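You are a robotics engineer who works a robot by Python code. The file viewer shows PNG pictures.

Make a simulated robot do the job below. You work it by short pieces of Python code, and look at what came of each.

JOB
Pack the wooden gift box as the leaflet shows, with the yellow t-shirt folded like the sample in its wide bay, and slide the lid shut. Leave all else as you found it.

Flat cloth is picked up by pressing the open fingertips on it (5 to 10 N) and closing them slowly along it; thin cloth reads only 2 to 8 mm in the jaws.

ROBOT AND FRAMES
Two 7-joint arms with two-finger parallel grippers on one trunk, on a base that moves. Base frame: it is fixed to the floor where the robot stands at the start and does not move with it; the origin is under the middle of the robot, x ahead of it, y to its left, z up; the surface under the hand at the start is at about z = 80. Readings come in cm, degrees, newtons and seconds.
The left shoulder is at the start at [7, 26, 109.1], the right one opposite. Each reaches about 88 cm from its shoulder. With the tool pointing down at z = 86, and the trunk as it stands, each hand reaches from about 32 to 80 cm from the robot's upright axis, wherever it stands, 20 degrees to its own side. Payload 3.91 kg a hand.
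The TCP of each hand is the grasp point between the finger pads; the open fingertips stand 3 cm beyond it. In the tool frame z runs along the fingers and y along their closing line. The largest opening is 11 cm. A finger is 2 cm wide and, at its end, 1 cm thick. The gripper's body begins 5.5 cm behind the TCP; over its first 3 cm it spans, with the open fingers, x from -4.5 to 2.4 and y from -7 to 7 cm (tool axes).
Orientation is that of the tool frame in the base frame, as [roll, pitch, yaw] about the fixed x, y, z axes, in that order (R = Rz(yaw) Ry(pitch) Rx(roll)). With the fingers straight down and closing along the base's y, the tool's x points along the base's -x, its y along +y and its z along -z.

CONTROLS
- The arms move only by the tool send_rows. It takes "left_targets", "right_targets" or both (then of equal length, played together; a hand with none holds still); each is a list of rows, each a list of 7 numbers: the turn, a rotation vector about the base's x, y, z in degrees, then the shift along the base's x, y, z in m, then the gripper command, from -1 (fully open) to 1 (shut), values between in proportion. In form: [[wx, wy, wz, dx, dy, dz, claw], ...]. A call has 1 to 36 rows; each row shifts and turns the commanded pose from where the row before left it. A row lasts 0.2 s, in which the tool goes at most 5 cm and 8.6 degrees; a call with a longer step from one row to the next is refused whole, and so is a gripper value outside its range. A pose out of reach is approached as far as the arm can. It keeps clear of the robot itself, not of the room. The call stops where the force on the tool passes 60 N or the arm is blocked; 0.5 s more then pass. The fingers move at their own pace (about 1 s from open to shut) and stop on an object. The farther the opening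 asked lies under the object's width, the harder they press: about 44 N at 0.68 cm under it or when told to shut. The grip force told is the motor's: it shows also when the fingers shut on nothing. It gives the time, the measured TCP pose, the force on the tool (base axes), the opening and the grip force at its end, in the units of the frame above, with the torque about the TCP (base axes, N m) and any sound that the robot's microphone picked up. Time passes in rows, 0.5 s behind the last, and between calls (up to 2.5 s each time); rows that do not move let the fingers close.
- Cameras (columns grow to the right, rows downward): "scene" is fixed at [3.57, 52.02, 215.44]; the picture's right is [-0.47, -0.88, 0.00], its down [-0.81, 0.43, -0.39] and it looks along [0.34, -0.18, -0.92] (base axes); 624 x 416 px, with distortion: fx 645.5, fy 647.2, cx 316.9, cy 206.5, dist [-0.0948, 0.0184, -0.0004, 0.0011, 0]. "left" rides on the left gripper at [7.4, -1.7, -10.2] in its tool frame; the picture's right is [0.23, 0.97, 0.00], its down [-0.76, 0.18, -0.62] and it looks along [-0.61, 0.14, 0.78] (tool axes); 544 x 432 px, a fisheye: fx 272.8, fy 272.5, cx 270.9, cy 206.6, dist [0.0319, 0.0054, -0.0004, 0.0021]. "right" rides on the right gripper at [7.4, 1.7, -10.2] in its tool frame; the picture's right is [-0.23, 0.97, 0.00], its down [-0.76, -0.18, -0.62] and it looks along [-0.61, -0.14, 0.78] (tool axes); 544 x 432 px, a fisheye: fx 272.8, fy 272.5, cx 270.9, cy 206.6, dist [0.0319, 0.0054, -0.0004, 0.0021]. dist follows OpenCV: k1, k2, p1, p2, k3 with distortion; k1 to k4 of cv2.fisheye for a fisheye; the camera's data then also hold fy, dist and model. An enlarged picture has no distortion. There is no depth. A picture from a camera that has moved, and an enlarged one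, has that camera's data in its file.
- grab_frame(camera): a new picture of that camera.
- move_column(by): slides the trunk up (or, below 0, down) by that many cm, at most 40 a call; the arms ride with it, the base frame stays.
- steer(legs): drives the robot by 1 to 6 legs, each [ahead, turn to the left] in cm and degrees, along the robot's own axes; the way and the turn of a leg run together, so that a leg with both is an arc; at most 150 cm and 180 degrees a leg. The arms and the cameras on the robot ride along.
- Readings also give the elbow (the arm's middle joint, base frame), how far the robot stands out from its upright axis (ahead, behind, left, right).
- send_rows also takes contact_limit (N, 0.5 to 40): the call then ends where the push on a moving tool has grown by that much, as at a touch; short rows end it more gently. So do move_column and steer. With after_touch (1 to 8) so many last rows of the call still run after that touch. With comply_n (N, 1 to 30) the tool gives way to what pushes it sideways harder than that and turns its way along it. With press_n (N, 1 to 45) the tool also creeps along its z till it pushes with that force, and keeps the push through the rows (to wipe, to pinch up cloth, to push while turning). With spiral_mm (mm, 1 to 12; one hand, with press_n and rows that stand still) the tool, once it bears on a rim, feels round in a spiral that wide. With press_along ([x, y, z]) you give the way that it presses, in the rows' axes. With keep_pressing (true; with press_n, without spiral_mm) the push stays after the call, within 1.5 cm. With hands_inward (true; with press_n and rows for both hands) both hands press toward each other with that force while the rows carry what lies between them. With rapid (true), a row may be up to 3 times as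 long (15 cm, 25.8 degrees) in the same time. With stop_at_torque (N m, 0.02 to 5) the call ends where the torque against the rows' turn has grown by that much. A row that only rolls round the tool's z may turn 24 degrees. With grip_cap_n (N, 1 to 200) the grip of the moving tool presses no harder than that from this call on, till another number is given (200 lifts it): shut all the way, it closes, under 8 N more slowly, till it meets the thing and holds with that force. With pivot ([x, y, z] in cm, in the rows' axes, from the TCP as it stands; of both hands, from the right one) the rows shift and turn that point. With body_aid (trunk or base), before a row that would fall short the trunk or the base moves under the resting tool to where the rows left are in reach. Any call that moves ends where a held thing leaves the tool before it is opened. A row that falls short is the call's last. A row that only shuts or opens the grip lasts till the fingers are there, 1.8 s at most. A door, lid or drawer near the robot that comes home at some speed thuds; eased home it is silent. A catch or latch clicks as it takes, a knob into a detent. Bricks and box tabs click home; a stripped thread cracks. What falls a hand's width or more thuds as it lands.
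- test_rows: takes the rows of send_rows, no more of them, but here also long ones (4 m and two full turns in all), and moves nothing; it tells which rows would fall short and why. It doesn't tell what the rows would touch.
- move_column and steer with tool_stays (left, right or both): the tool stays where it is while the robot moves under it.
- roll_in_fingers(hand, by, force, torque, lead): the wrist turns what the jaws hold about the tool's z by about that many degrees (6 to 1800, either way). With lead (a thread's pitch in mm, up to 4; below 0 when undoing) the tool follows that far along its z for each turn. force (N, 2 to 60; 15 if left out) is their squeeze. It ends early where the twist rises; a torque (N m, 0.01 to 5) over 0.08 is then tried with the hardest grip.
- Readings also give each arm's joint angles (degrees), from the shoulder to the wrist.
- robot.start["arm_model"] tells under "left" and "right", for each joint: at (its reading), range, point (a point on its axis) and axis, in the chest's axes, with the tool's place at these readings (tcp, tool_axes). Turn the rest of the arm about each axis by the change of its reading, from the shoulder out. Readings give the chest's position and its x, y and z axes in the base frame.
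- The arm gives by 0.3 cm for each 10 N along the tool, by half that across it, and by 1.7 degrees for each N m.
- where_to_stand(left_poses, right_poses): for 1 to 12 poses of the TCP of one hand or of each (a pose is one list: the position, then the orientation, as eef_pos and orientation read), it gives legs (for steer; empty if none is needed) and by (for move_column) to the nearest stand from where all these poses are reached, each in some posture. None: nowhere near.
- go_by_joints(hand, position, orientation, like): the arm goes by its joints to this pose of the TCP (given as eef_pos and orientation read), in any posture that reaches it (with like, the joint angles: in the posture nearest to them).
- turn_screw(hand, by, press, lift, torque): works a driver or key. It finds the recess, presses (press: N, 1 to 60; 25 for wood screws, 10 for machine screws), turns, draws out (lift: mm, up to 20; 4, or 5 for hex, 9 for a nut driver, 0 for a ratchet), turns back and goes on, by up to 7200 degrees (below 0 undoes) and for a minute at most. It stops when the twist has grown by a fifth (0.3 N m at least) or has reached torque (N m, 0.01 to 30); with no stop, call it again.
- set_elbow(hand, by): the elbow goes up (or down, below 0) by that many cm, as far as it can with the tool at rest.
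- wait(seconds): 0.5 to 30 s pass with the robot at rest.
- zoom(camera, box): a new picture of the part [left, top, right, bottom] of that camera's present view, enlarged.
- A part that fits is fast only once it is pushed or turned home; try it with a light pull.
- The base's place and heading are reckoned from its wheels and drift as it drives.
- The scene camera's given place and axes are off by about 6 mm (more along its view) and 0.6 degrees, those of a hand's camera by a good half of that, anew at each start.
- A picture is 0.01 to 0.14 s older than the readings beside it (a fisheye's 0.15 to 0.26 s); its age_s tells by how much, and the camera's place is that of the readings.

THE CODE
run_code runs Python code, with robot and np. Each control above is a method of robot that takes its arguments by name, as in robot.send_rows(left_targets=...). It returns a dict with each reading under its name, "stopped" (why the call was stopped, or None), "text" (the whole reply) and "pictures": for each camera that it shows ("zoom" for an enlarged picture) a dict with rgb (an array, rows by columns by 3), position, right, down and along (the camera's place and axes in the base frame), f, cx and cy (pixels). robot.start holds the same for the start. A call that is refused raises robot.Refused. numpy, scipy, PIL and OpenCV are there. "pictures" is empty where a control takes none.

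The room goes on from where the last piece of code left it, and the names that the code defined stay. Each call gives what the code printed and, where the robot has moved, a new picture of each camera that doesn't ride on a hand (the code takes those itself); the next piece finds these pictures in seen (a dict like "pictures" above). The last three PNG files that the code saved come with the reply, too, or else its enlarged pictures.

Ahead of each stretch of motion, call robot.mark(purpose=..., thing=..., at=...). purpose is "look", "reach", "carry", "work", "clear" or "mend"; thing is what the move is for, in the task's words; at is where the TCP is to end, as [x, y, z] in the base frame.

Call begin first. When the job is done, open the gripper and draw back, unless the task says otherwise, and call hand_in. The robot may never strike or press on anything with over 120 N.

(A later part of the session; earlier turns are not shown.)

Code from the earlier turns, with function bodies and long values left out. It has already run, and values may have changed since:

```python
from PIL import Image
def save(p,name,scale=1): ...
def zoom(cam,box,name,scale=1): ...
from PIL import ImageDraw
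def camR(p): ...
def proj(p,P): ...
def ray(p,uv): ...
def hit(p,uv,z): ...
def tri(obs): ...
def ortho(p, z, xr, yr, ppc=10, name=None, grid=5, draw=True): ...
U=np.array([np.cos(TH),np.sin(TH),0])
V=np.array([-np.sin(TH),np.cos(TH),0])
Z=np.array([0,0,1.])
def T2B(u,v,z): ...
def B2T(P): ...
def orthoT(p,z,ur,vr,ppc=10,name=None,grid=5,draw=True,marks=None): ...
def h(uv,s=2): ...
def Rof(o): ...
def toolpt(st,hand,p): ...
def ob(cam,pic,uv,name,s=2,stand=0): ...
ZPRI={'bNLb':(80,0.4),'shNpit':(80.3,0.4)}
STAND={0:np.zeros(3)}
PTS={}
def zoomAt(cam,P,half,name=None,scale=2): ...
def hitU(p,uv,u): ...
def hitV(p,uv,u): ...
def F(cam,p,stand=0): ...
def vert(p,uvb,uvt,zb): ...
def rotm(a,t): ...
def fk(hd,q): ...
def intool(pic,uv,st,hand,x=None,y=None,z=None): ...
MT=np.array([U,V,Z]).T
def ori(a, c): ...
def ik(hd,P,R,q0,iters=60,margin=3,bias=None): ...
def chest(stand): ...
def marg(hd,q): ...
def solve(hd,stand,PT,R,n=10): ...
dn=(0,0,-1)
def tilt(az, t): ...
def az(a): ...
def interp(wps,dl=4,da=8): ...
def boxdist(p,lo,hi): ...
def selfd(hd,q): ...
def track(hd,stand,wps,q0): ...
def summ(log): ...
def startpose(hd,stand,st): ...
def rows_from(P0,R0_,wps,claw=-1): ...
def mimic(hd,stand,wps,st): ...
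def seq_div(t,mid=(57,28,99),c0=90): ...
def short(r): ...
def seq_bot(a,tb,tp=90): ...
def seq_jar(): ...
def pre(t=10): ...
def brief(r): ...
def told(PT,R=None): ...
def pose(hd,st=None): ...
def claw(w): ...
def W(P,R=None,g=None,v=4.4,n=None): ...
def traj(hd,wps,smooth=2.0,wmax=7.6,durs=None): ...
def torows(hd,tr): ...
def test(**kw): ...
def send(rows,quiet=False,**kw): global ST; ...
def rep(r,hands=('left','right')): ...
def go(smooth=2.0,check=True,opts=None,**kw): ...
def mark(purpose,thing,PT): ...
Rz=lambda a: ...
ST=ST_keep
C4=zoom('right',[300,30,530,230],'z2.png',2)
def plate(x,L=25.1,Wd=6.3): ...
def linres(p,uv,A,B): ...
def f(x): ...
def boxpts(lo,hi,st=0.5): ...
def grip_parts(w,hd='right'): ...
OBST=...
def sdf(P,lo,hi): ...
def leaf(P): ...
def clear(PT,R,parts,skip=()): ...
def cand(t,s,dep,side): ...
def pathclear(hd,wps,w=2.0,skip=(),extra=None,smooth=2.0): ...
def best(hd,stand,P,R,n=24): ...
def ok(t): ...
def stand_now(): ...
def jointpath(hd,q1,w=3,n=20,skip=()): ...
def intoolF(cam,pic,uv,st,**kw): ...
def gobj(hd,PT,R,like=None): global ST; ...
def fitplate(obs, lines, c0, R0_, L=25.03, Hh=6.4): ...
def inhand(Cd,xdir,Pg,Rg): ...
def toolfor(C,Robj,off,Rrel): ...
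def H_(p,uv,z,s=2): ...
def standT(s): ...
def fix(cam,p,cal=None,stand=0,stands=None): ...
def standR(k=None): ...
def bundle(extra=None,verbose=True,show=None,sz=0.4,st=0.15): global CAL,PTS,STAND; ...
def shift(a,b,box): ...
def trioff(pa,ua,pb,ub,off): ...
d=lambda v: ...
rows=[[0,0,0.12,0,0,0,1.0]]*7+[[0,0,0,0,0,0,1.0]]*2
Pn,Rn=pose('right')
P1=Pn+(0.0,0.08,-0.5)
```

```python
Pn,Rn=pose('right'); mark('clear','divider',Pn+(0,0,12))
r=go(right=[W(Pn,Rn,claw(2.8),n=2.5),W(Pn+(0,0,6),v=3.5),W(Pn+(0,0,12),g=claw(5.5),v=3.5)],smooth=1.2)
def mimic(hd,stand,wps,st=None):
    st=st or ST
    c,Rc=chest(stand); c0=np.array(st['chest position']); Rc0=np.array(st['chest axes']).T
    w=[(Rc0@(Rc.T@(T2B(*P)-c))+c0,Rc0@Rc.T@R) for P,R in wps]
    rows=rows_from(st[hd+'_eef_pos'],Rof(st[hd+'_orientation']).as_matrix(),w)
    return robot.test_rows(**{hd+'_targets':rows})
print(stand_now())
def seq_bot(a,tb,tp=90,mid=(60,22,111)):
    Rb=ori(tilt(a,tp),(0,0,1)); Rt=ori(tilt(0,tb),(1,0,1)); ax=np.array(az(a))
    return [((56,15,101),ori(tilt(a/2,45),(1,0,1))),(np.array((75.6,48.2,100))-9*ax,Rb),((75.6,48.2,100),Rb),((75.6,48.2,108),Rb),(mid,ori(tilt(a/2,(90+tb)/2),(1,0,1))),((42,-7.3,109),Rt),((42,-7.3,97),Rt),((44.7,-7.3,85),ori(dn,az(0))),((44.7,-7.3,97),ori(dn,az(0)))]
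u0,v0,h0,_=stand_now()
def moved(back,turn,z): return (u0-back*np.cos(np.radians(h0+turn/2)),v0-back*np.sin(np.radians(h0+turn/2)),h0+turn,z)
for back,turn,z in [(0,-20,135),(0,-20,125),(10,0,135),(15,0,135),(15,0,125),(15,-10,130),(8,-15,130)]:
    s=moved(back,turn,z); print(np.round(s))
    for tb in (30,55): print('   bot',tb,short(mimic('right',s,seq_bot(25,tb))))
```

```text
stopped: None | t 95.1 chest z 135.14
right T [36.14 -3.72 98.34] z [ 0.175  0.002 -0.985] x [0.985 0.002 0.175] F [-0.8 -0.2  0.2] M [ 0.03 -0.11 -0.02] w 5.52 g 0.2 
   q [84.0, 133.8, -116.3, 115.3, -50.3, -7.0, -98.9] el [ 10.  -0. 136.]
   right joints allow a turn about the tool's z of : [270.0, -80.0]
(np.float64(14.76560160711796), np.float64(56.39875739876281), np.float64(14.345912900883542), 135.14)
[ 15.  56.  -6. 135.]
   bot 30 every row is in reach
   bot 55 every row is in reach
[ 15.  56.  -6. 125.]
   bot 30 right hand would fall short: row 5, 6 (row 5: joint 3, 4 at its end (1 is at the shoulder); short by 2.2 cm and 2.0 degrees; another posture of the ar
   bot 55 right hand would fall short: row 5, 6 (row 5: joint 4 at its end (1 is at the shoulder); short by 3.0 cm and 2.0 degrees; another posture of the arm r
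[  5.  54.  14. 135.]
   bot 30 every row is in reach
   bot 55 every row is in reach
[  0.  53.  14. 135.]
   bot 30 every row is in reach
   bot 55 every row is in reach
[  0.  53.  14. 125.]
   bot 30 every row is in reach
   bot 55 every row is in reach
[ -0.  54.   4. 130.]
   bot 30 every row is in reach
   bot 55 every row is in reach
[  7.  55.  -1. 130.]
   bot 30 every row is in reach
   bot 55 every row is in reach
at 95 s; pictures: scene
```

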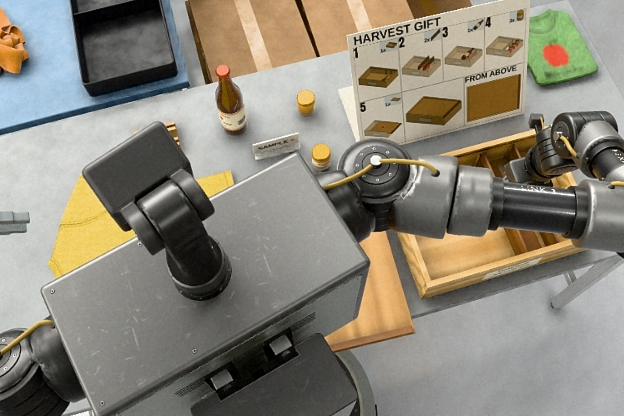

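```python
def seq_jarC(t,c):
    R=ori(tilt(-85,t),az(c)); R2=ori(tilt(-90,t),az(c-5))
    return [((40,-18,98),ori(tilt(-60,t/2),az(c/2))),((32,-37,93),R),((31.8,-40.8,86),R),((32,-40,95),R),((36.45,-15.4,96),R2),((36.45,-15.4,87),R2)]
for back,turn,z in [(10,0,135),(10,0,125),(10,0,115),(8,0,120),(0,-20,120)]:
    s=moved(back,turn,z); print(np.round(s))
    for t in (25,35):
        for c in (95,-85): print('   C',t,c,short(mimic('right',s,seq_jarC(t,c))))
    print('   A',short(mimic('right',s,[((58,20,98),ori(dn,az(20))),((75.2,30.6,92),ori(dn,az(20))),((75.2,30.6,86),ori(dn,az(20))),((58,20,98),ori(dn,az(20))),((44.3,-15.4,97),ori(dn,az(0))),((44.3,-15.4,87),ori(dn,az(0))),((28.6,-15.4,87),ori(dn,az(0)))])))
```

```text
[  5.  54.  14. 135.]
   C 25 95 right hand would fall short: row 3, 4 (row 3: the arm is stretched; short by 3.6 cm and 0.0 degrees; another posture of the arm reaches the last pose;
   C 25 -85 right hand would fall short: row 3, 4 (row 3: joint 1 at its end (1 is at the shoulder); short by 3.7 cm and 0.0 degrees; another posture of the arm r
   C 35 95 right hand would fall short: row 3 (row 3: the arm is stretched; short by 1.2 cm and 0.0 degrees; another posture of the arm reaches the last pose; wi
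   C 35 -85 right hand would fall short: row 3 (row 3: joint 1 at its end (1 is at the shoulder); short by 1.6 cm and 0.0 degrees; another posture of the arm reac
   A every row is in reach
[  5.  54.  14. 125.]
   C 25 95 every row is in reach
   C 25 -85 every row is in reach
   C 35 95 every row is in reach
   C 35 -85 every row is in reach
   A right hand would fall short: row 5, 6, 7 (row 5: joint 3, 5 at its end (1 is at the shoulder); short by 23.4 cm and 12.0 degrees; another posture of t
[  5.  54.  14. 115.]
   C 25 95 every row is in reach
   C 25 -85 every row is in reach
   C 35 95 every row is in reach
   C 35 -85 every row is in reach
   A right hand would fall short: row 2, 3 (row 2: joint 1, 2 at its end (1 is at the shoulder); short by 1.1 cm and 0.0 degrees; another posture of the ar
[  7.  54.  14. 120.]
   C 25 95 every row is in reach
   C 25 -85 every row is in reach
   C 35 95 every row is in reach
   C 35 -85 every row is in reach
   A right hand would fall short: row 2, 3 (row 2: joint 1, 2 at its end (1 is at the shoulder); short by 1.2 cm and 0.0 degrees; another posture of the ar
[ 15.  56.  -6. 120.]
   C 25 95 right hand would fall short: row 3 (row 3: joint 1, 7 at its end (1 is at the shoulder); short by 0.8 cm and 0.0 degrees; another posture of the arm r
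   C 25 -85 every row is in reach
   C 35 95 every row is in reach
   C 35 -85 every row is in reach
   A right hand would fall short: row 5 (row 5: joint 3, 5 at its end (1 is at the shoulder); short by 7.2 cm and 3.0 degrees; another posture of the arm r
at 95 s; pictures: scene
```

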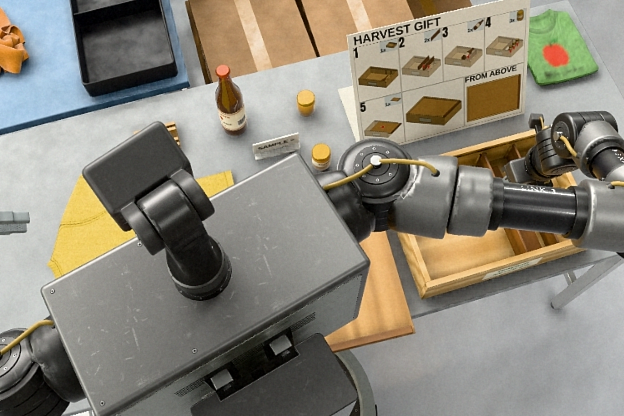

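```python
mark('reach','bottle',(75.6,48.2,99.7))
ST=robot.steer(legs=[[-10,0]]); rep(ST,['right']); STAND[2]=STAND[1].copy(); CUR=2; print(stand_now())
a=15; Rb=ori(tilt(a,90),(0,0,1)); axb=np.array(az(a))
wp=[W((55,15,101),ori(tilt(a/2,45),(1,0,1))),W(np.array((75.6,48.2,99.8))-9*axb,Rb,claw(6.5))]
print(pathclear('right',wp,6.5))
r=go(right=wp)
g=robot.grab_frame(camera='right')['pictures']['right']; save(g,'r.png',2)
J1=zoom('right',[180,60,380,280],'z1.png',2)
J2=zoom('scene',[180,60,300,140],'z2.png',1.5)
```

```text
stopped: None | t 97.0 chest z 135.14
right T [26.51 -6.13 98.31] z [ 0.175 -0.    -0.985] x [0.985 0.002 0.175] F [-0.7 -0.1  0. ] M [ 0.03 -0.11 -0.01] w 5.52 g 0.1 
   q [84.1, 133.8, -116.4, 115.3, -50.2, -6.9, -99.0] el [  1.  -3. 136.]
(np.float64(5.187037926908491), np.float64(53.780491724994036), np.float64(14.445912900883542), 135.14)
(18, [((2.76, 'fing', 'bottle'), 18), ((3.8, 'fing', 'bottle'), 17), ((5.28, 'fing', 'bottle'), 16)])
stopped: None | t 101.0 chest z 135.05
right T [66.86 45.86 99.85] z [0.965 0.261 0.002] x [-0.001 -0.003  1.   ] F [-0.6  0.2  0.7] M [ 0.02  0.02 -0.05] w 6.53 g 0.1 
   q [31.7, 35.2, -87.2, 98.7, 71.0, -28.0, -148.6] el [ 38.  18. 107.]
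   right joints allow a turn about the tool's z of : [350.0, -20.0]
at 101 s; pictures: scene, r.png, z1.png, z2.png
```

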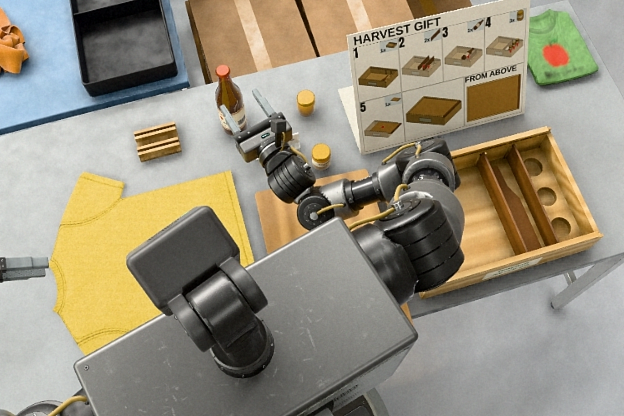

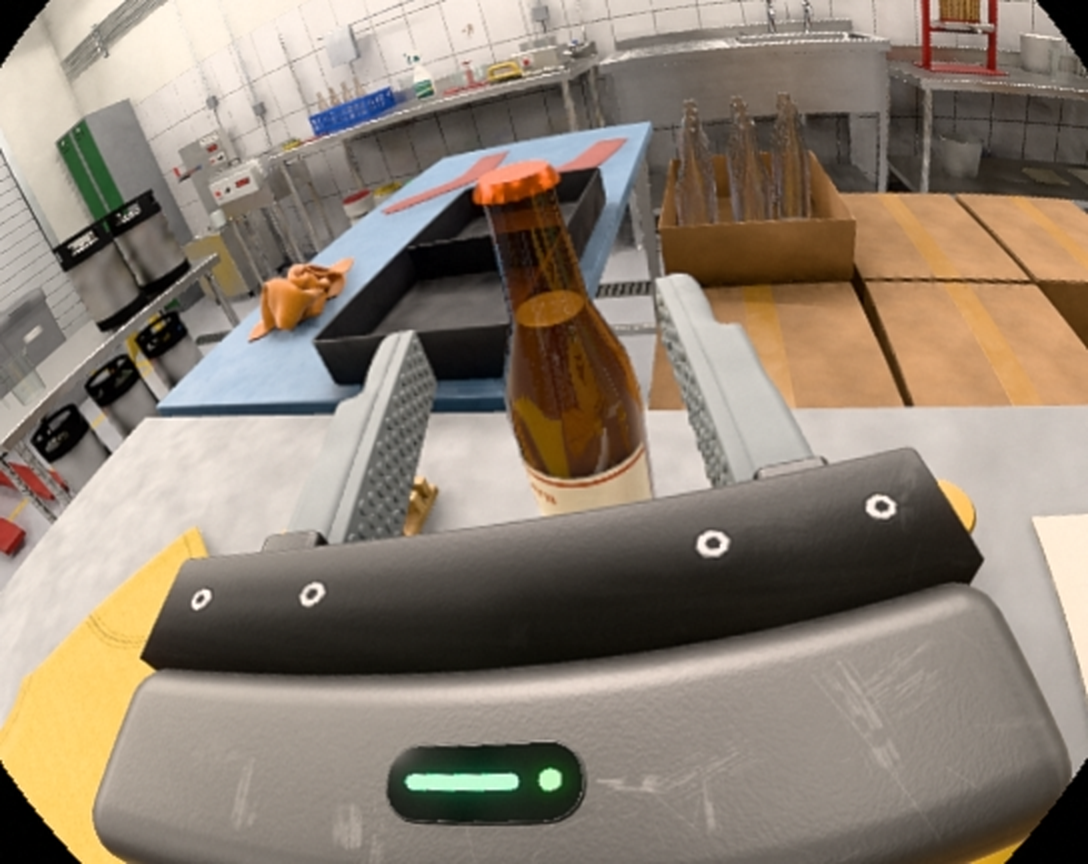

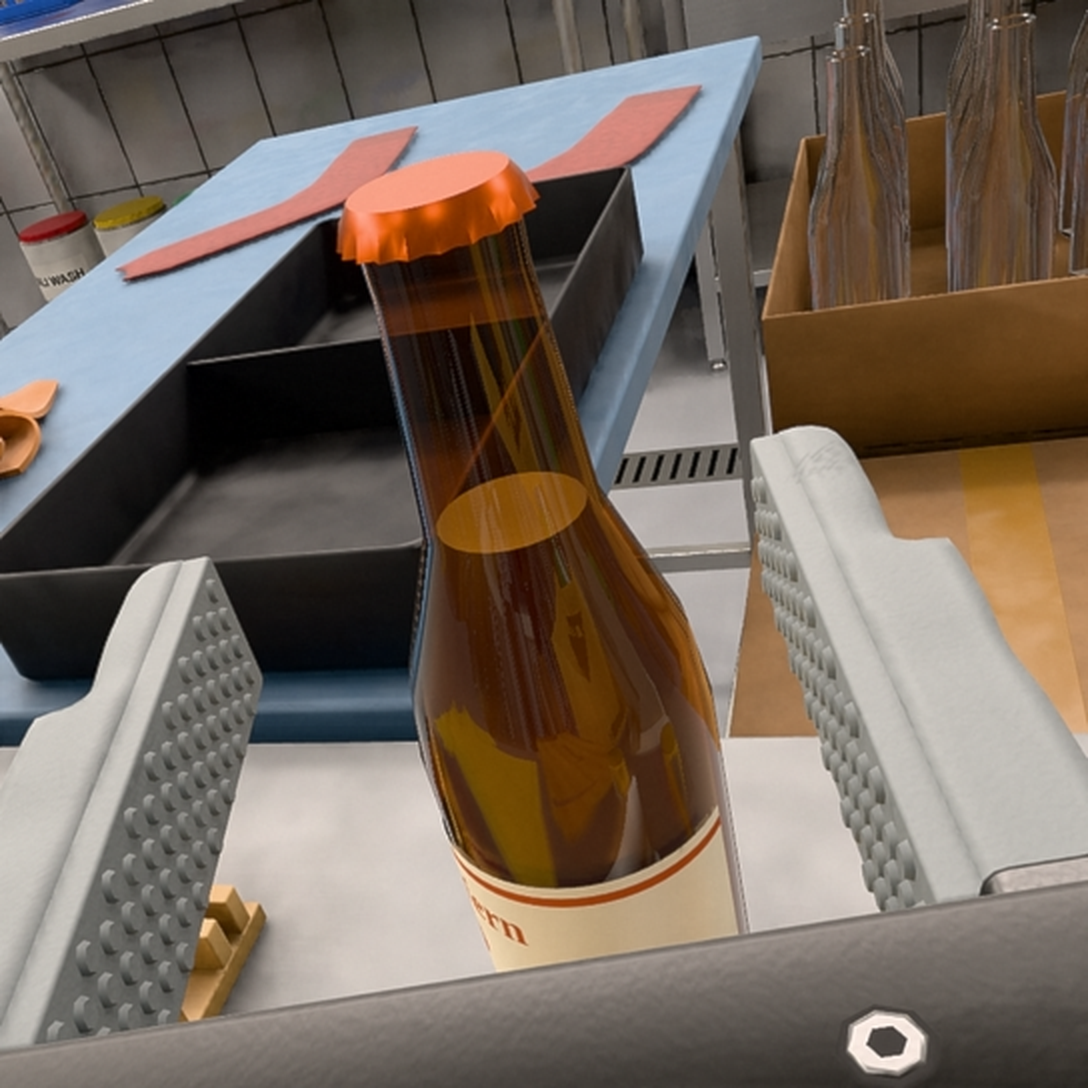

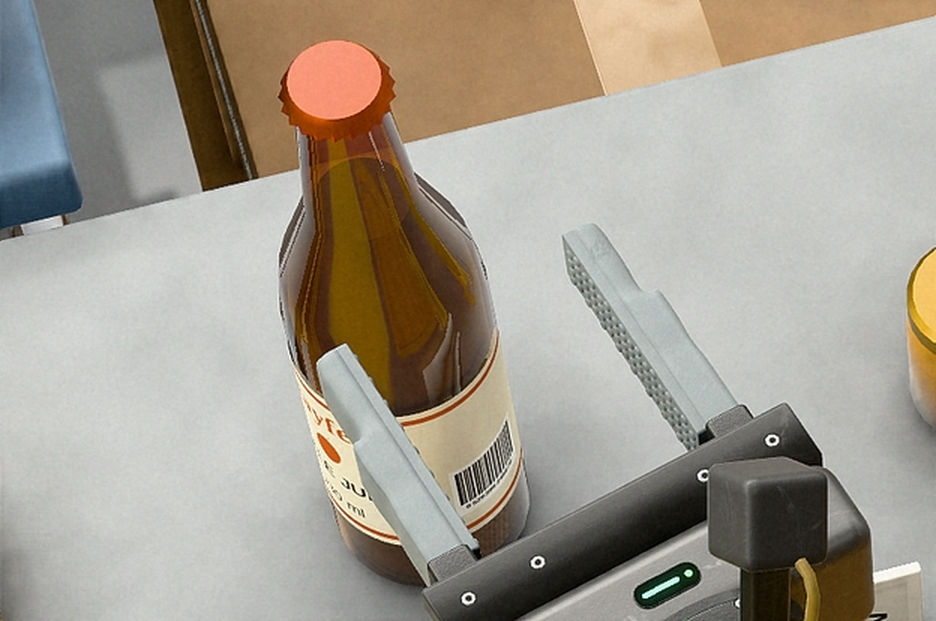

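```python
j1=F('right',J1,2); j2=F('scene',J2)
X,res=tri([(j1,h((426,182))),(j2,h((334,80),1.5))]); Xb=X; print(B2T(X).round(2),res)
def silh(p,uv,axisP):
    v=ray(p,uv); o=np.array(p['position']); t=((axisP-o)[:2]@v[:2])/(v[:2]@v[:2]); Q=o+v*t; d=(Q-axisP)[:2]
    return round(float(np.cross(v[:2]/np.linalg.norm(v[:2]),d)),2),round(float(Q[2]),2)
print([silh(j1,h(uv),X) for uv in [(362,268),(393,400),(425,545),(410,690),(421,770),(455,860)]])
print([silh(j1,h(uv),X) for uv in [(523,222),(560,350),(603,490),(680,600),(712,690),(735,830)]])
# finger tips seen by scene -> check of stand
Pn,Rn=pose('right'); Rt=MT.T@Rn
for uv,pt in [((563,236),(0.96,3.27,2.55)),((349,344),(0.96,-3.27,2.55))]:
    Q=Pn+Rt@np.array(pt); print(Q.round(2),H_(j2,uv,Q[2],1.5))
```

```text
[ 75.89  48.38 103.06] [0.18 0.18]
[(1.48, 102.07), (1.61, 99.9), (1.81, 97.15), (2.93, 94.32), (3.25, 92.42), (3.22, 89.76)]
[(-1.14, 102.08), (-1.31, 99.97), (-1.56, 97.29), (-2.59, 94.75), (-2.93, 92.54), (-2.97, 88.6)]
[ 70.17  43.36 100.81] [ 70.87  43.3  100.81]
[ 68.46  49.68 100.83] [ 69.15  49.71 100.83]
at 101 s; pictures: none, as the robot has not moved
```

```python
Pb=np.array((75.45,48.42,99.6))-0.95*axb
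r=go(right=[W(Pb,Rb,claw(5.0),v=2.5)],smooth=1.5)
r=send({'right':[[0,0,0,0,0,0,1.0]]})
K1=zoom('right',[180,120,380,300],'z1.png',2); K2=zoom('scene',[180,50,300,130],'z2.png',2); stK=ST
```

```text
stopped: None | t 102.5 chest z 135.05
right T [74.52 48.16 99.52] z [ 0.965  0.261 -0.001] x [-0.     0.004  1.   ] F [-0.9 -0.1  0.5] M [ 0.02  0.   -0.03] w 5.12 g 0.0 
   q [37.8, 30.9, -83.5, 83.8, 58.0, -28.1, -136.3] el [ 42.  21. 108.]
   right joints allow a turn about the tool's z of : [360.0, -60.0]
stopped: None | t 103.3 chest z 135.05
right T [74.56 48.08 99.55] z [ 0.965  0.261 -0.001] x [-0.     0.005  1.   ] F [-0.6 -1.   1.6] M [ 0.03  0.03 -0.01] w 2.78 g 44.4 
   q [37.8, 31.0, -83.5, 83.9, 57.9, -28.1, -136.2] el [ 42.  21. 108.]
   left_mean force : [0.12, -0.31, -0.23]
   right_mean force : [-0.8, -0.34, 0.85]
   right joints allow a turn about the tool's z of : [360.0, -60.0]
at 103 s; pictures: scene, z1.png, z2.png
```

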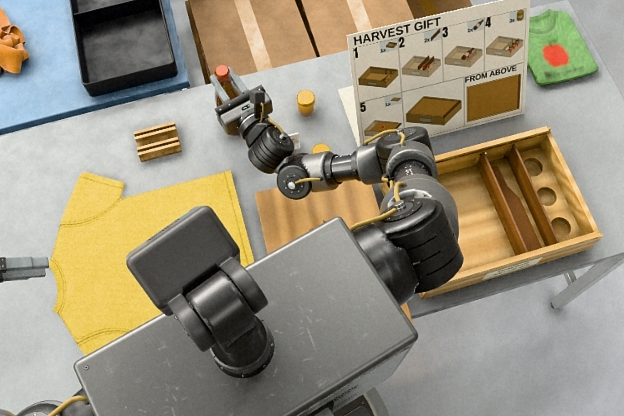

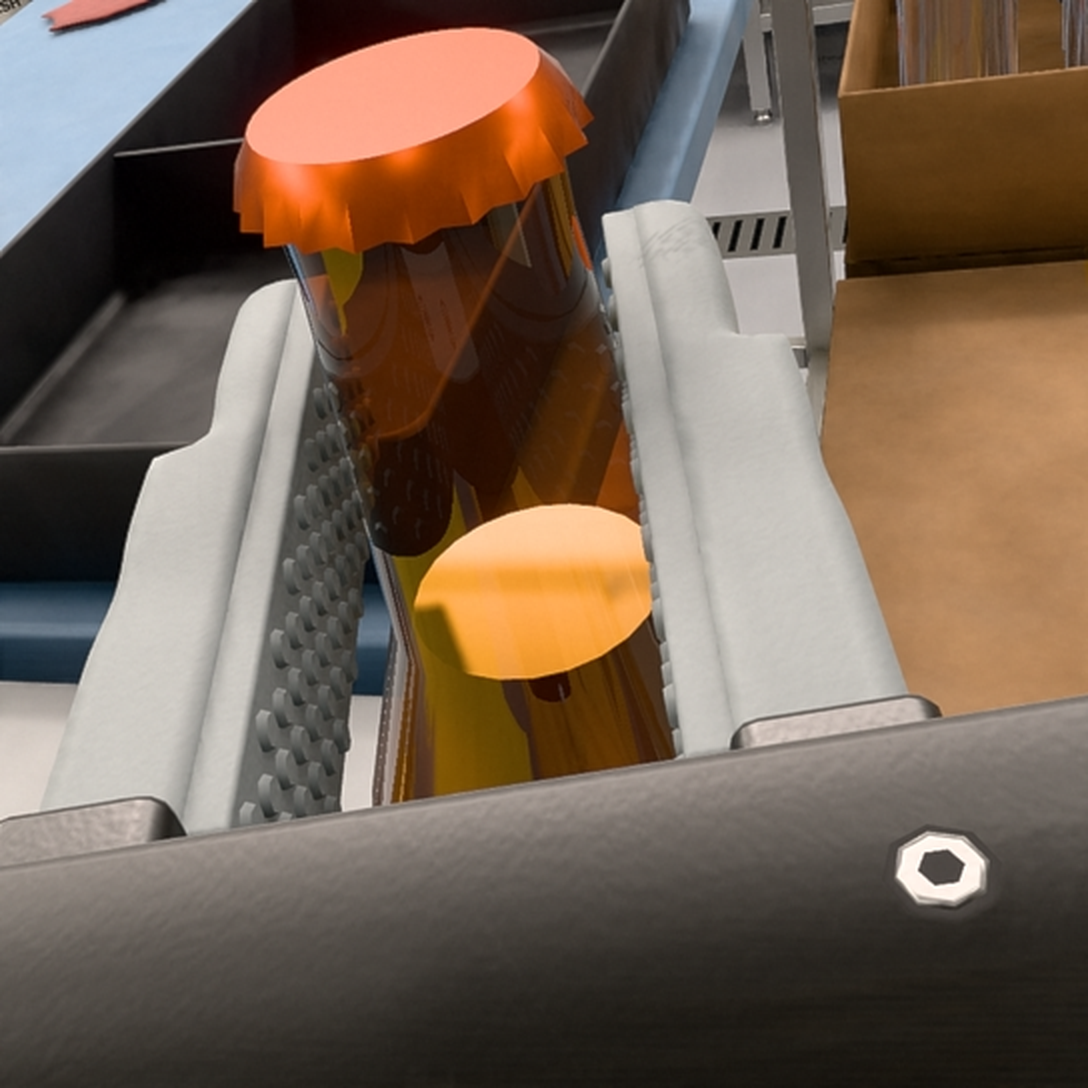

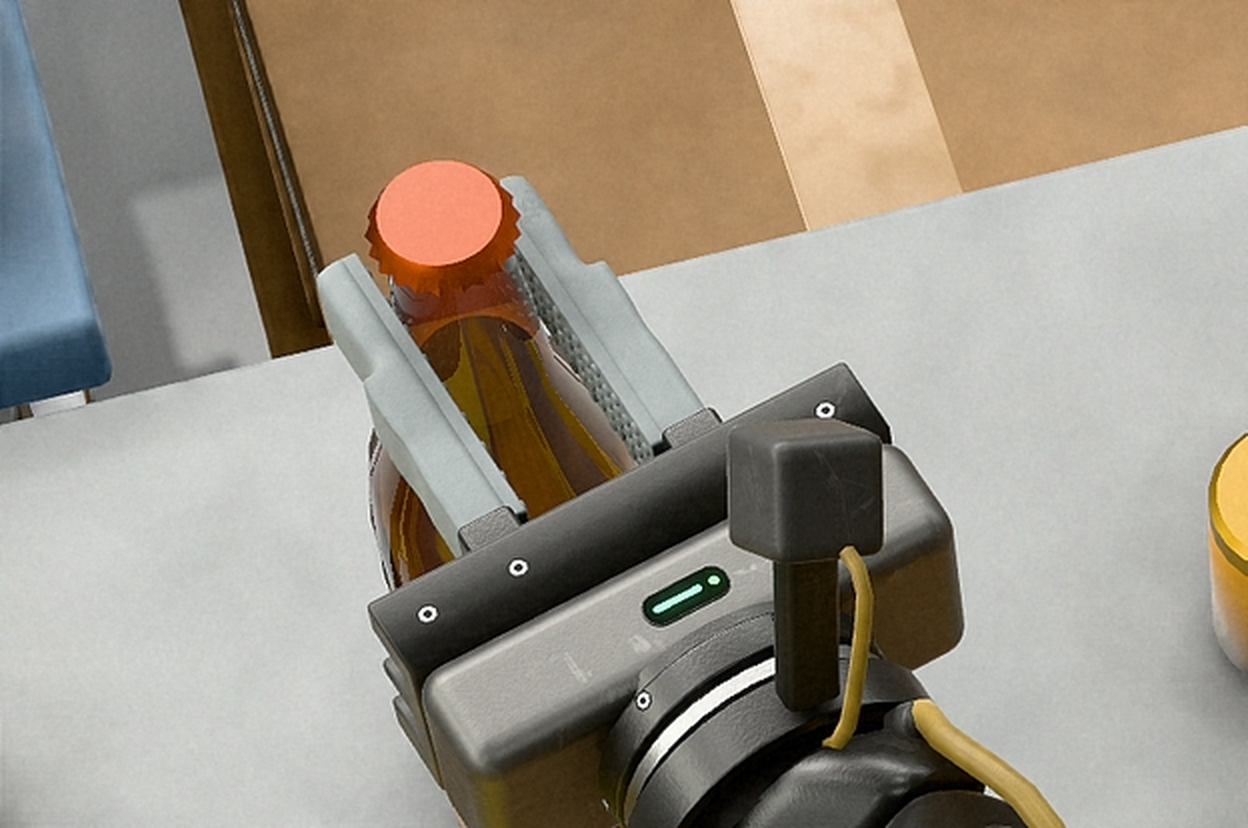

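```python
k1=F('right',K1,2); k2=F('scene',K2)
X,res=tri([(j1,h((426,182))),(k1,h((392,98)))]); Pg,Rg=pose('right'); Rt=MT.T@Rg
capT=Rt.T@(B2T(X)-Pg); print('cap',B2T(X).round(2),res,'in tool',capT.round(2))
print('scene cap at that z',H_(k2,(440,213),B2T(X)[2]),'finger',H_(k2,(356,254),Pg[2]+0.96),(Pg+Rt@np.array((0.96,-1.39,2.55))).round(2))
print('cap diam',np.linalg.norm(H_(k2,(377,213),103.1)-H_(k2,(502,213),103.1)),np.linalg.norm(H_(k1,(245,135),B2T(X)[2])-H_(k1,(541,58),B2T(X)[2])))
```

```text
cap [ 74.95  48.15 103.19] [0.05 0.05] in tool [3.64 0.05 0.4 ]
scene cap at that z [ 75.9   48.37 103.19] finger [ 77.34  50.22 100.51] [ 76.66  50.09 100.5 ]
cap diam 2.566028059082755 2.4204338454087084
at 103 s; pictures: none, as the robot has not moved
```

```python
STAND[2][0]+=0.65
Pg,Rg=pose('right')
def botpose(th,urear,zlow,v=-7.4,Lb=19.35,off=0.7,rb=3.03):
    t=np.radians(th); d=np.array([np.sin(t),0,np.cos(t)]); zt=np.array([np.cos(t),0,-np.sin(t)])
    B=np.array([urear+rb*np.cos(t),v,zlow+rb*np.sin(t)]); return B+Lb*d-off*zt,ori(zt,d)
ang=np.linspace(0,2*np.pi,16,endpoint=False)
bottle_in={'bottle':np.array([(x,r*np.cos(a_),0.7+r*np.sin(a_)) for x,r in [(-19.35,3.03),(-16,3.03),(-13,3.03),(-10,3.03),(-7,3.03),(-5,2.6),(-2.5,1.7),(3.5,1.6)] for a_ in ang])}
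OBST['div1']=((23.9,-11.4,81),(49.1,-10.95,87.55)); OBST['div2']=((23.9,-3.87,81),(49.1,-3.42,87.55)); OBST.pop('bottle')
for k in ('far','near','leftw'): OBST[k]=(OBST[k][0],OBST[k][1][:2]+(89.55,))
Ph,Rh=botpose(40,25.2,91); print(Ph.round(1))
wp=[W(Pg+(0,0,7.5),v=2.5),W((62,26,110.5),ori(tilt(8,75),(1,0,1)),v=3.5),W(Ph+(0,0,1.5),Rh,v=3.5),W(Ph,v=1.5)]
print(pathclear('right',wp,2.8,extra=bottle_in,skip=('table',),smooth=3))
rest=[W(*botpose(40,25.2,81.4))]+[W(*botpose(th,25,81.35)) for th in (50,60,70,80,90)]
print(test(right=wp+rest)[:200])
mark('carry','bottle',botpose(90,24.9,81.1)[0])
r=go(right=wp,smooth=3)
L1=zoom('right',[180,120,380,300],'z1.png',1.5); L2=zoom('scene',[440,140,600,280],'z2.png',2)
g=robot.grab_frame(camera='right')['pictures']['right']; save(g,'r.png',1.5)
```

```text
[ 39.4  -7.4 108.2]
(26, [((1.53, 'bottle', 'far'), 16), ((1.95, 'bottle', 'far'), 15), ((2.69, 'bottle', 'far'), 14)])
every row is in reach
stopped: None | t 109.8 chest z 135.15
right T [ 39.45  -7.35 108.19] z [ 0.767 -0.001 -0.641] x [ 0.641 -0.001  0.767] F [-0.7  0.1 -5.1] M [ 0.03 -0.36  0.  ] w 2.77 g 43.5 
   q [12.8, 115.0, -116.3, 114.8, 61.1, -2.4, -87.6] el [ 21.  -4. 148.]
   right joints allow a turn about the tool's z of : [260.0, -80.0]
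at 110 s; pictures: scene, z1.png, z2.png, r.png
```

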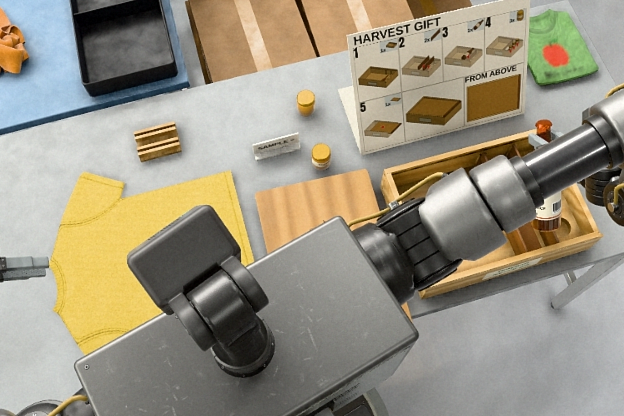

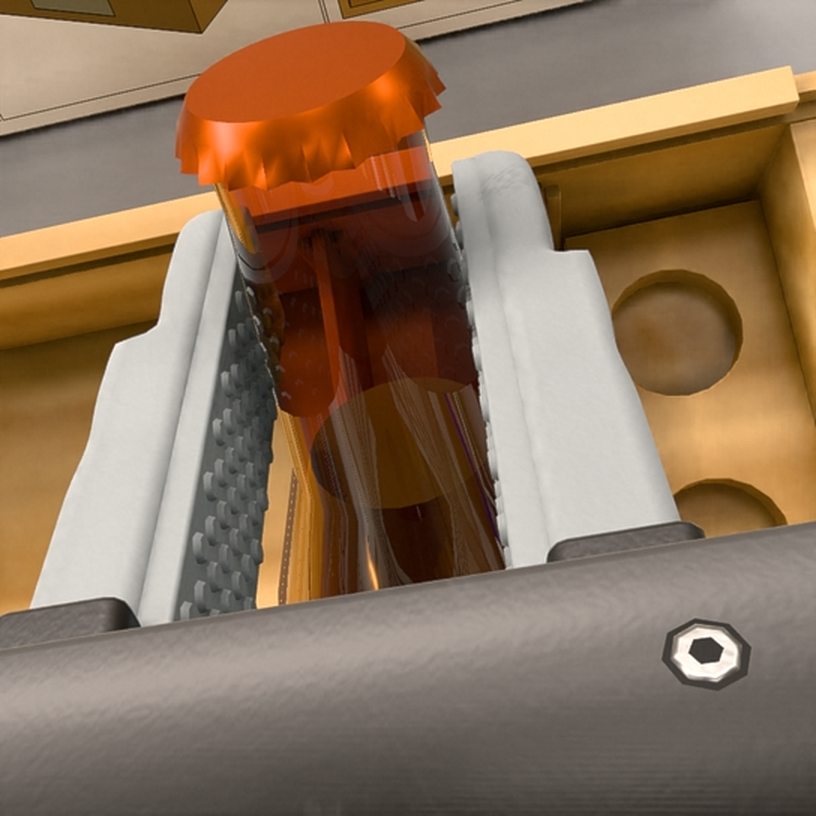

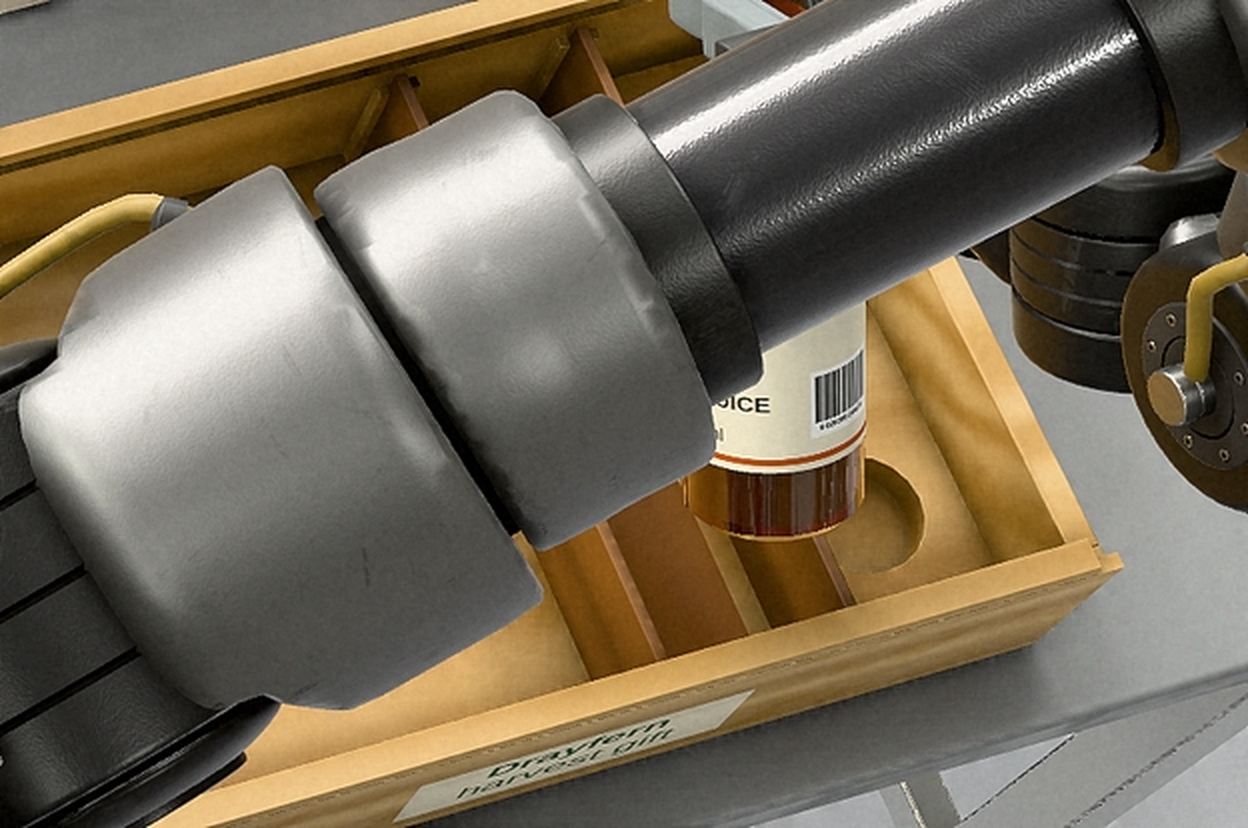

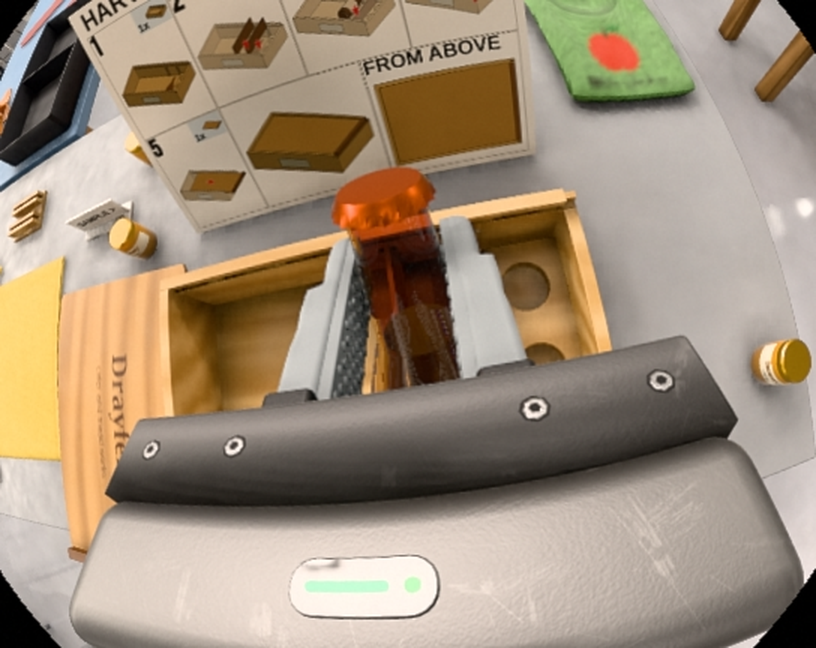

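```python
L3=zoom('right',[60,110,200,250],'z1.png',2); L4=zoom('right',[300,0,480,170],'z2.png',2); L5=zoom('right',[470,200,544,274],'z3.png',1.5)
```

```text
at 110 s; pictures: z1.png, z2.png, z3.png
```

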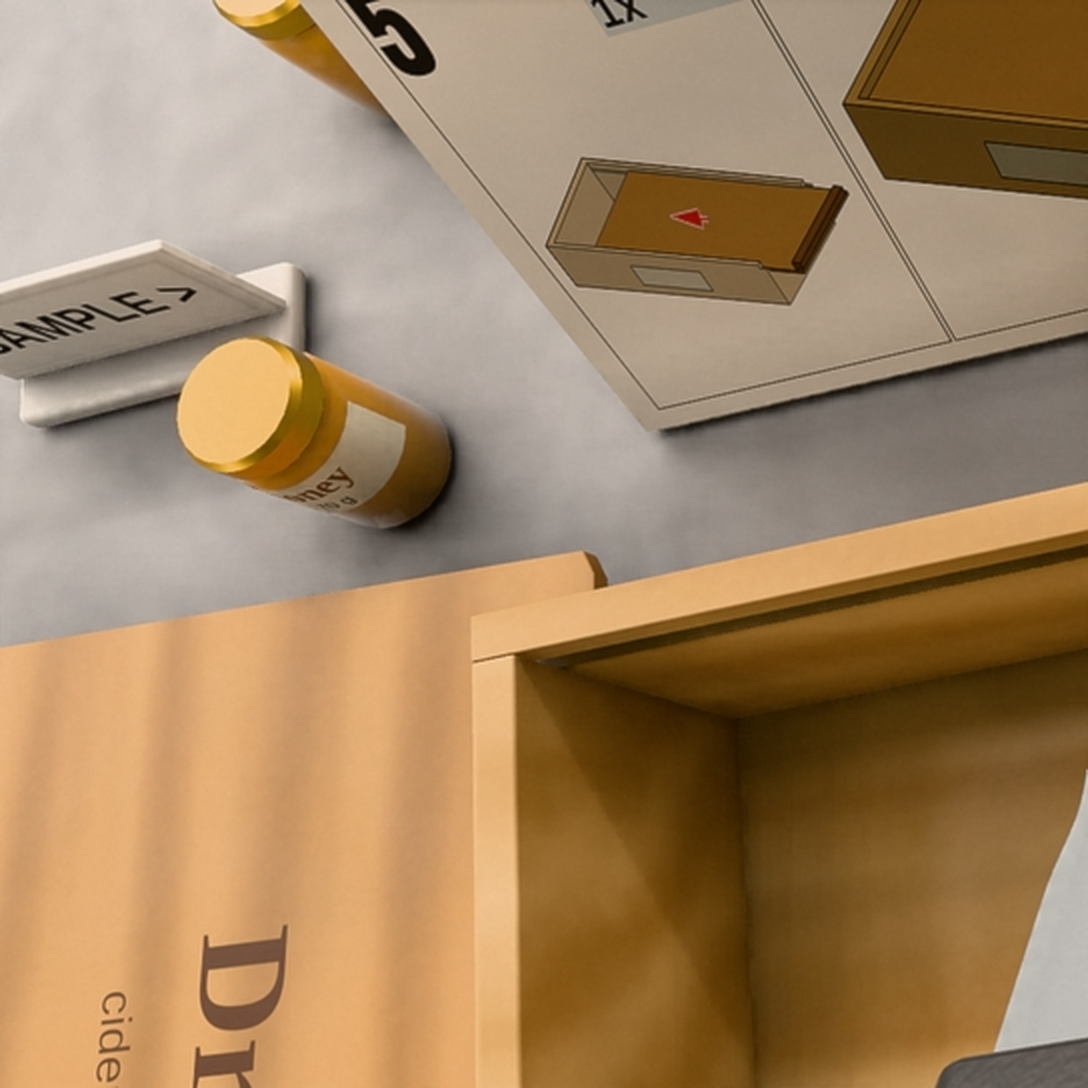

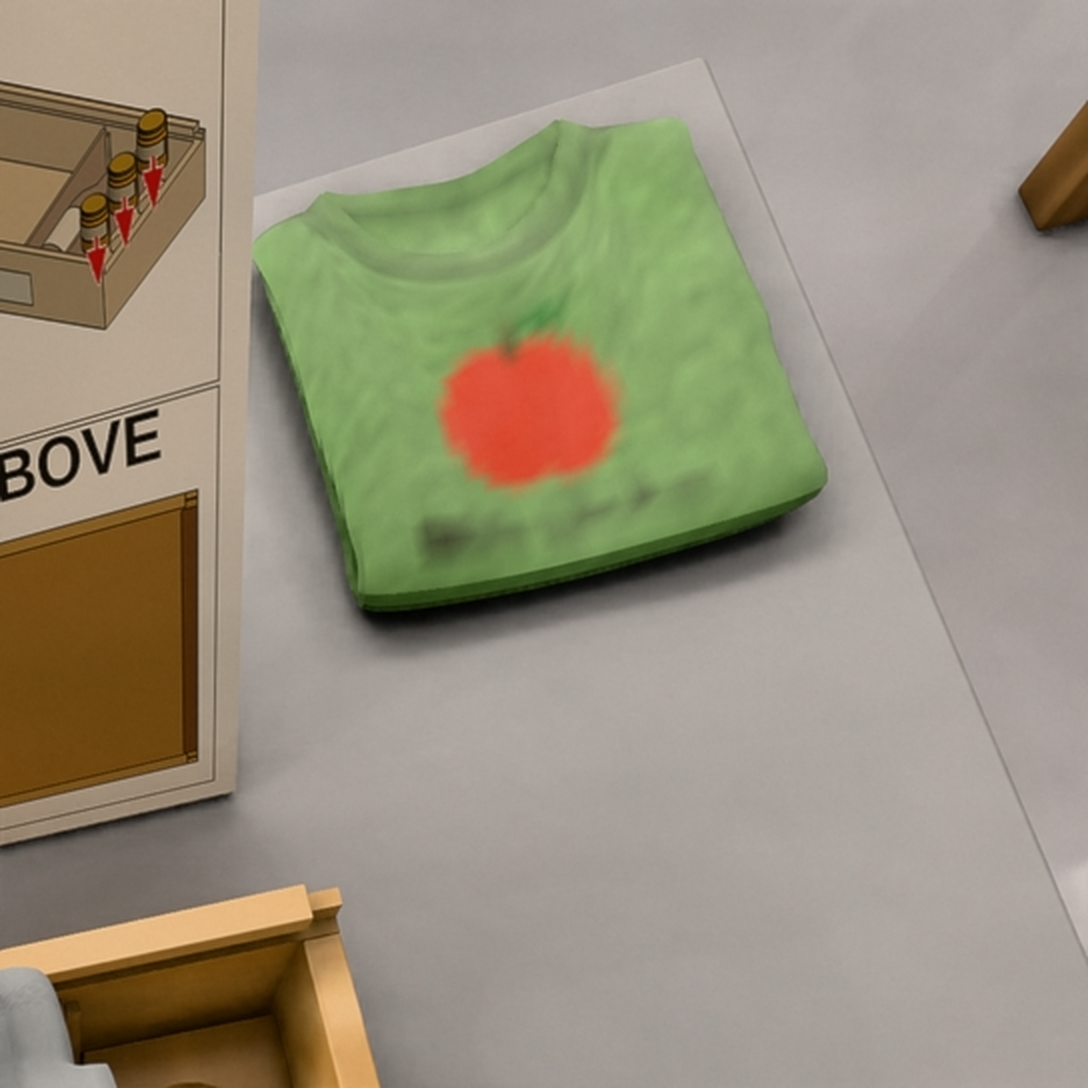

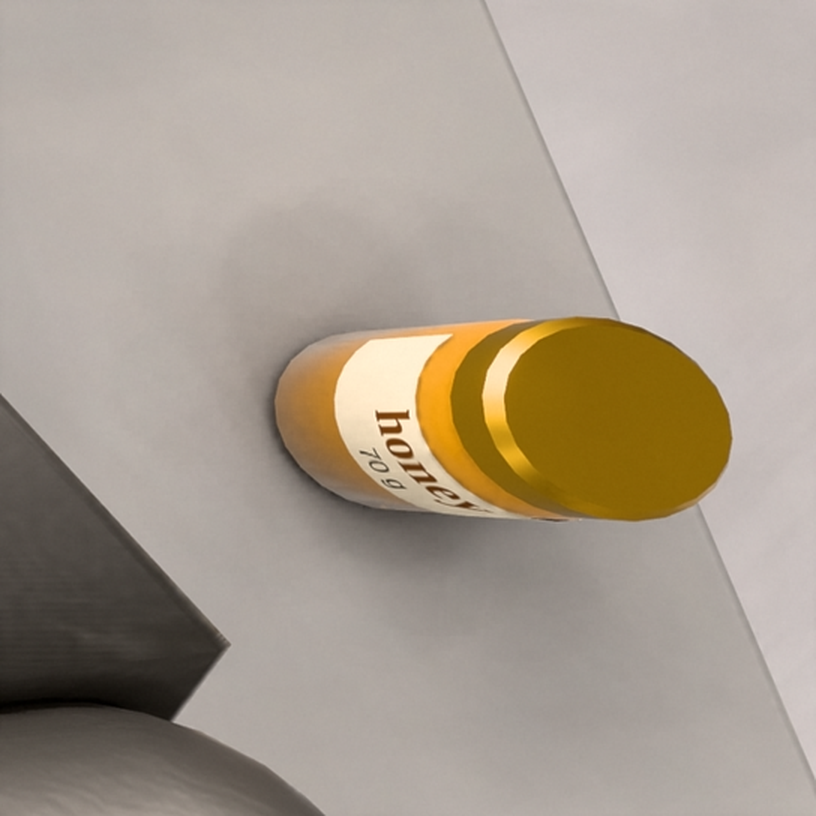

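```python
for pic,uv,n,s in [(L3,(470,618),'bFLo',2),(L3,(517,654),'bFLi',2),(L3,(205,935),'D',2),(L3,(235,401),'jB',2),(L4,(303,884),'bFRo',2),(L4,(312,919),'bFRi',2),(L1,(676,333),'w3',1.5),(L5,(616,424),'jC',1.5),(L4,(558,120),'smpC',2),(L4,(704,57),'tabFR',2),(L4,(509,355),'smpStem',2)]: ob('right',pic,uv,n,s,stand=2)
ob('right',C4,(988,1047),'jC',stand=1)
Ss=zoom('scene',[500,0,624,95],'t.png',1.6)
for uv,n in [((411,72),'smpC'),((538,9),'tabFR'),((417,326),'smpStem')]: ob('scene',Ss,uv,n,1.6)
ZPRI['tabFR']=(80.15,0.3)
bundle(show=['bFLo','bFLi','bFRo','bFRi','bNRi','bNLi','w1','w2','w3','r1','r4','jA','jB','jC','smpC','smpStem','tabFR','D'])
l4=F('right',L4,2); orthoT(l4,B2T(PTS['smpStem'])[2],(57,88),(-50,-20),30,'o1.png',5)
Pn,Rn=pose('right'); print(Pn.round(2))
l2=F('scene',L2); im=Image.fromarray(np.array(L2['rgb'],np.uint8)).resize((1248,828),Image.LANCZOS); d=ImageDraw.Draw(im)
Q=bottle_in['bottle']@(MT.T@Rn).T+Pn
for uv in proj(l2,Q@MT.T)[:48]: x,y=(uv+0.5)*2-0.5; d.ellipse([x-2,y-2,x+2,y+2],fill=(0,255,255))
im.crop((600,250,1000,650)).resize((1000,1000)).save('z1.png')
```

```text
cost 119.8 tip [0.96 2.47] {'scene': [-0.32, 0.55, 1.04, 0.41, -0.09, -0.11], 'left': [0.41, 0.45, 0.03, 0.15, -0.02, -0.09], 'right': [0.16, -0.12, -0.03, 0.02, 0.0, -0.03]} {1: [0.91, -1.06, -0.16, 0.01, -0.3, -0.05], 2: [1.12, -1.24, -0.16, 0.1, -0.11, 0.08]}
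bFLo [50.38 19.89 89.5 ] [0.1, 0.06, 0.03, 0.03, 0.18, 0.03]
bFLi [49.16 18.66 89.51] [0.06, 0.06, 0.1, 0.21, 0.1]
bFRo [ 50.37 -19.32  89.46] [0.08, 0.03, 0.05, 0.08]
bFRi [ 49.14 -19.3   89.47] [0.02, 0.04, 0.2, 0.3, 0.1]
bNRi [ 23.73 -19.2   89.48] [0.03, 0.02]
bNLi [23.83 18.77 89.48] [0.0, 0.0]
w1 [ 28.64 -15.44  82.42] [0.05, 0.14, 0.07, 0.08]
w2 [ 36.48 -15.45  82.41] [0.03, 0.06, 0.03, 0.07]
w3 [ 44.34 -15.48  82.39] [0.04, 0.05, 0.01, 0.05, 0.02]
r1 [48.98 -3.08 86.63] [0.05, 0.12, 0.06]
r4 [ 48.97 -11.8   86.64] [0.03, 0.01]
jA [75.18 30.53 85.94] [0.07, 0.08]
jB [60.31 31.18 85.87] [0.16, 0.06, 0.04]
jC [ 31.48 -41.6   85.28] [0.07, 0.04]
smpC [ 86.75 -40.05  81.38] [0.03, 0.06]
smpStem [ 75.24 -34.91  81.77] [0.02, 0.04]
tabFR [ 88.84 -46.99  80.48] [0.04, 0.08]
D [45.31 35.21 82.91] [0.02, 0.02, 0.09, 0.16, 0.09]
[ 39.1   -7.68 108.18]
at 110 s; pictures: t.png, o1.png, z1.png
```

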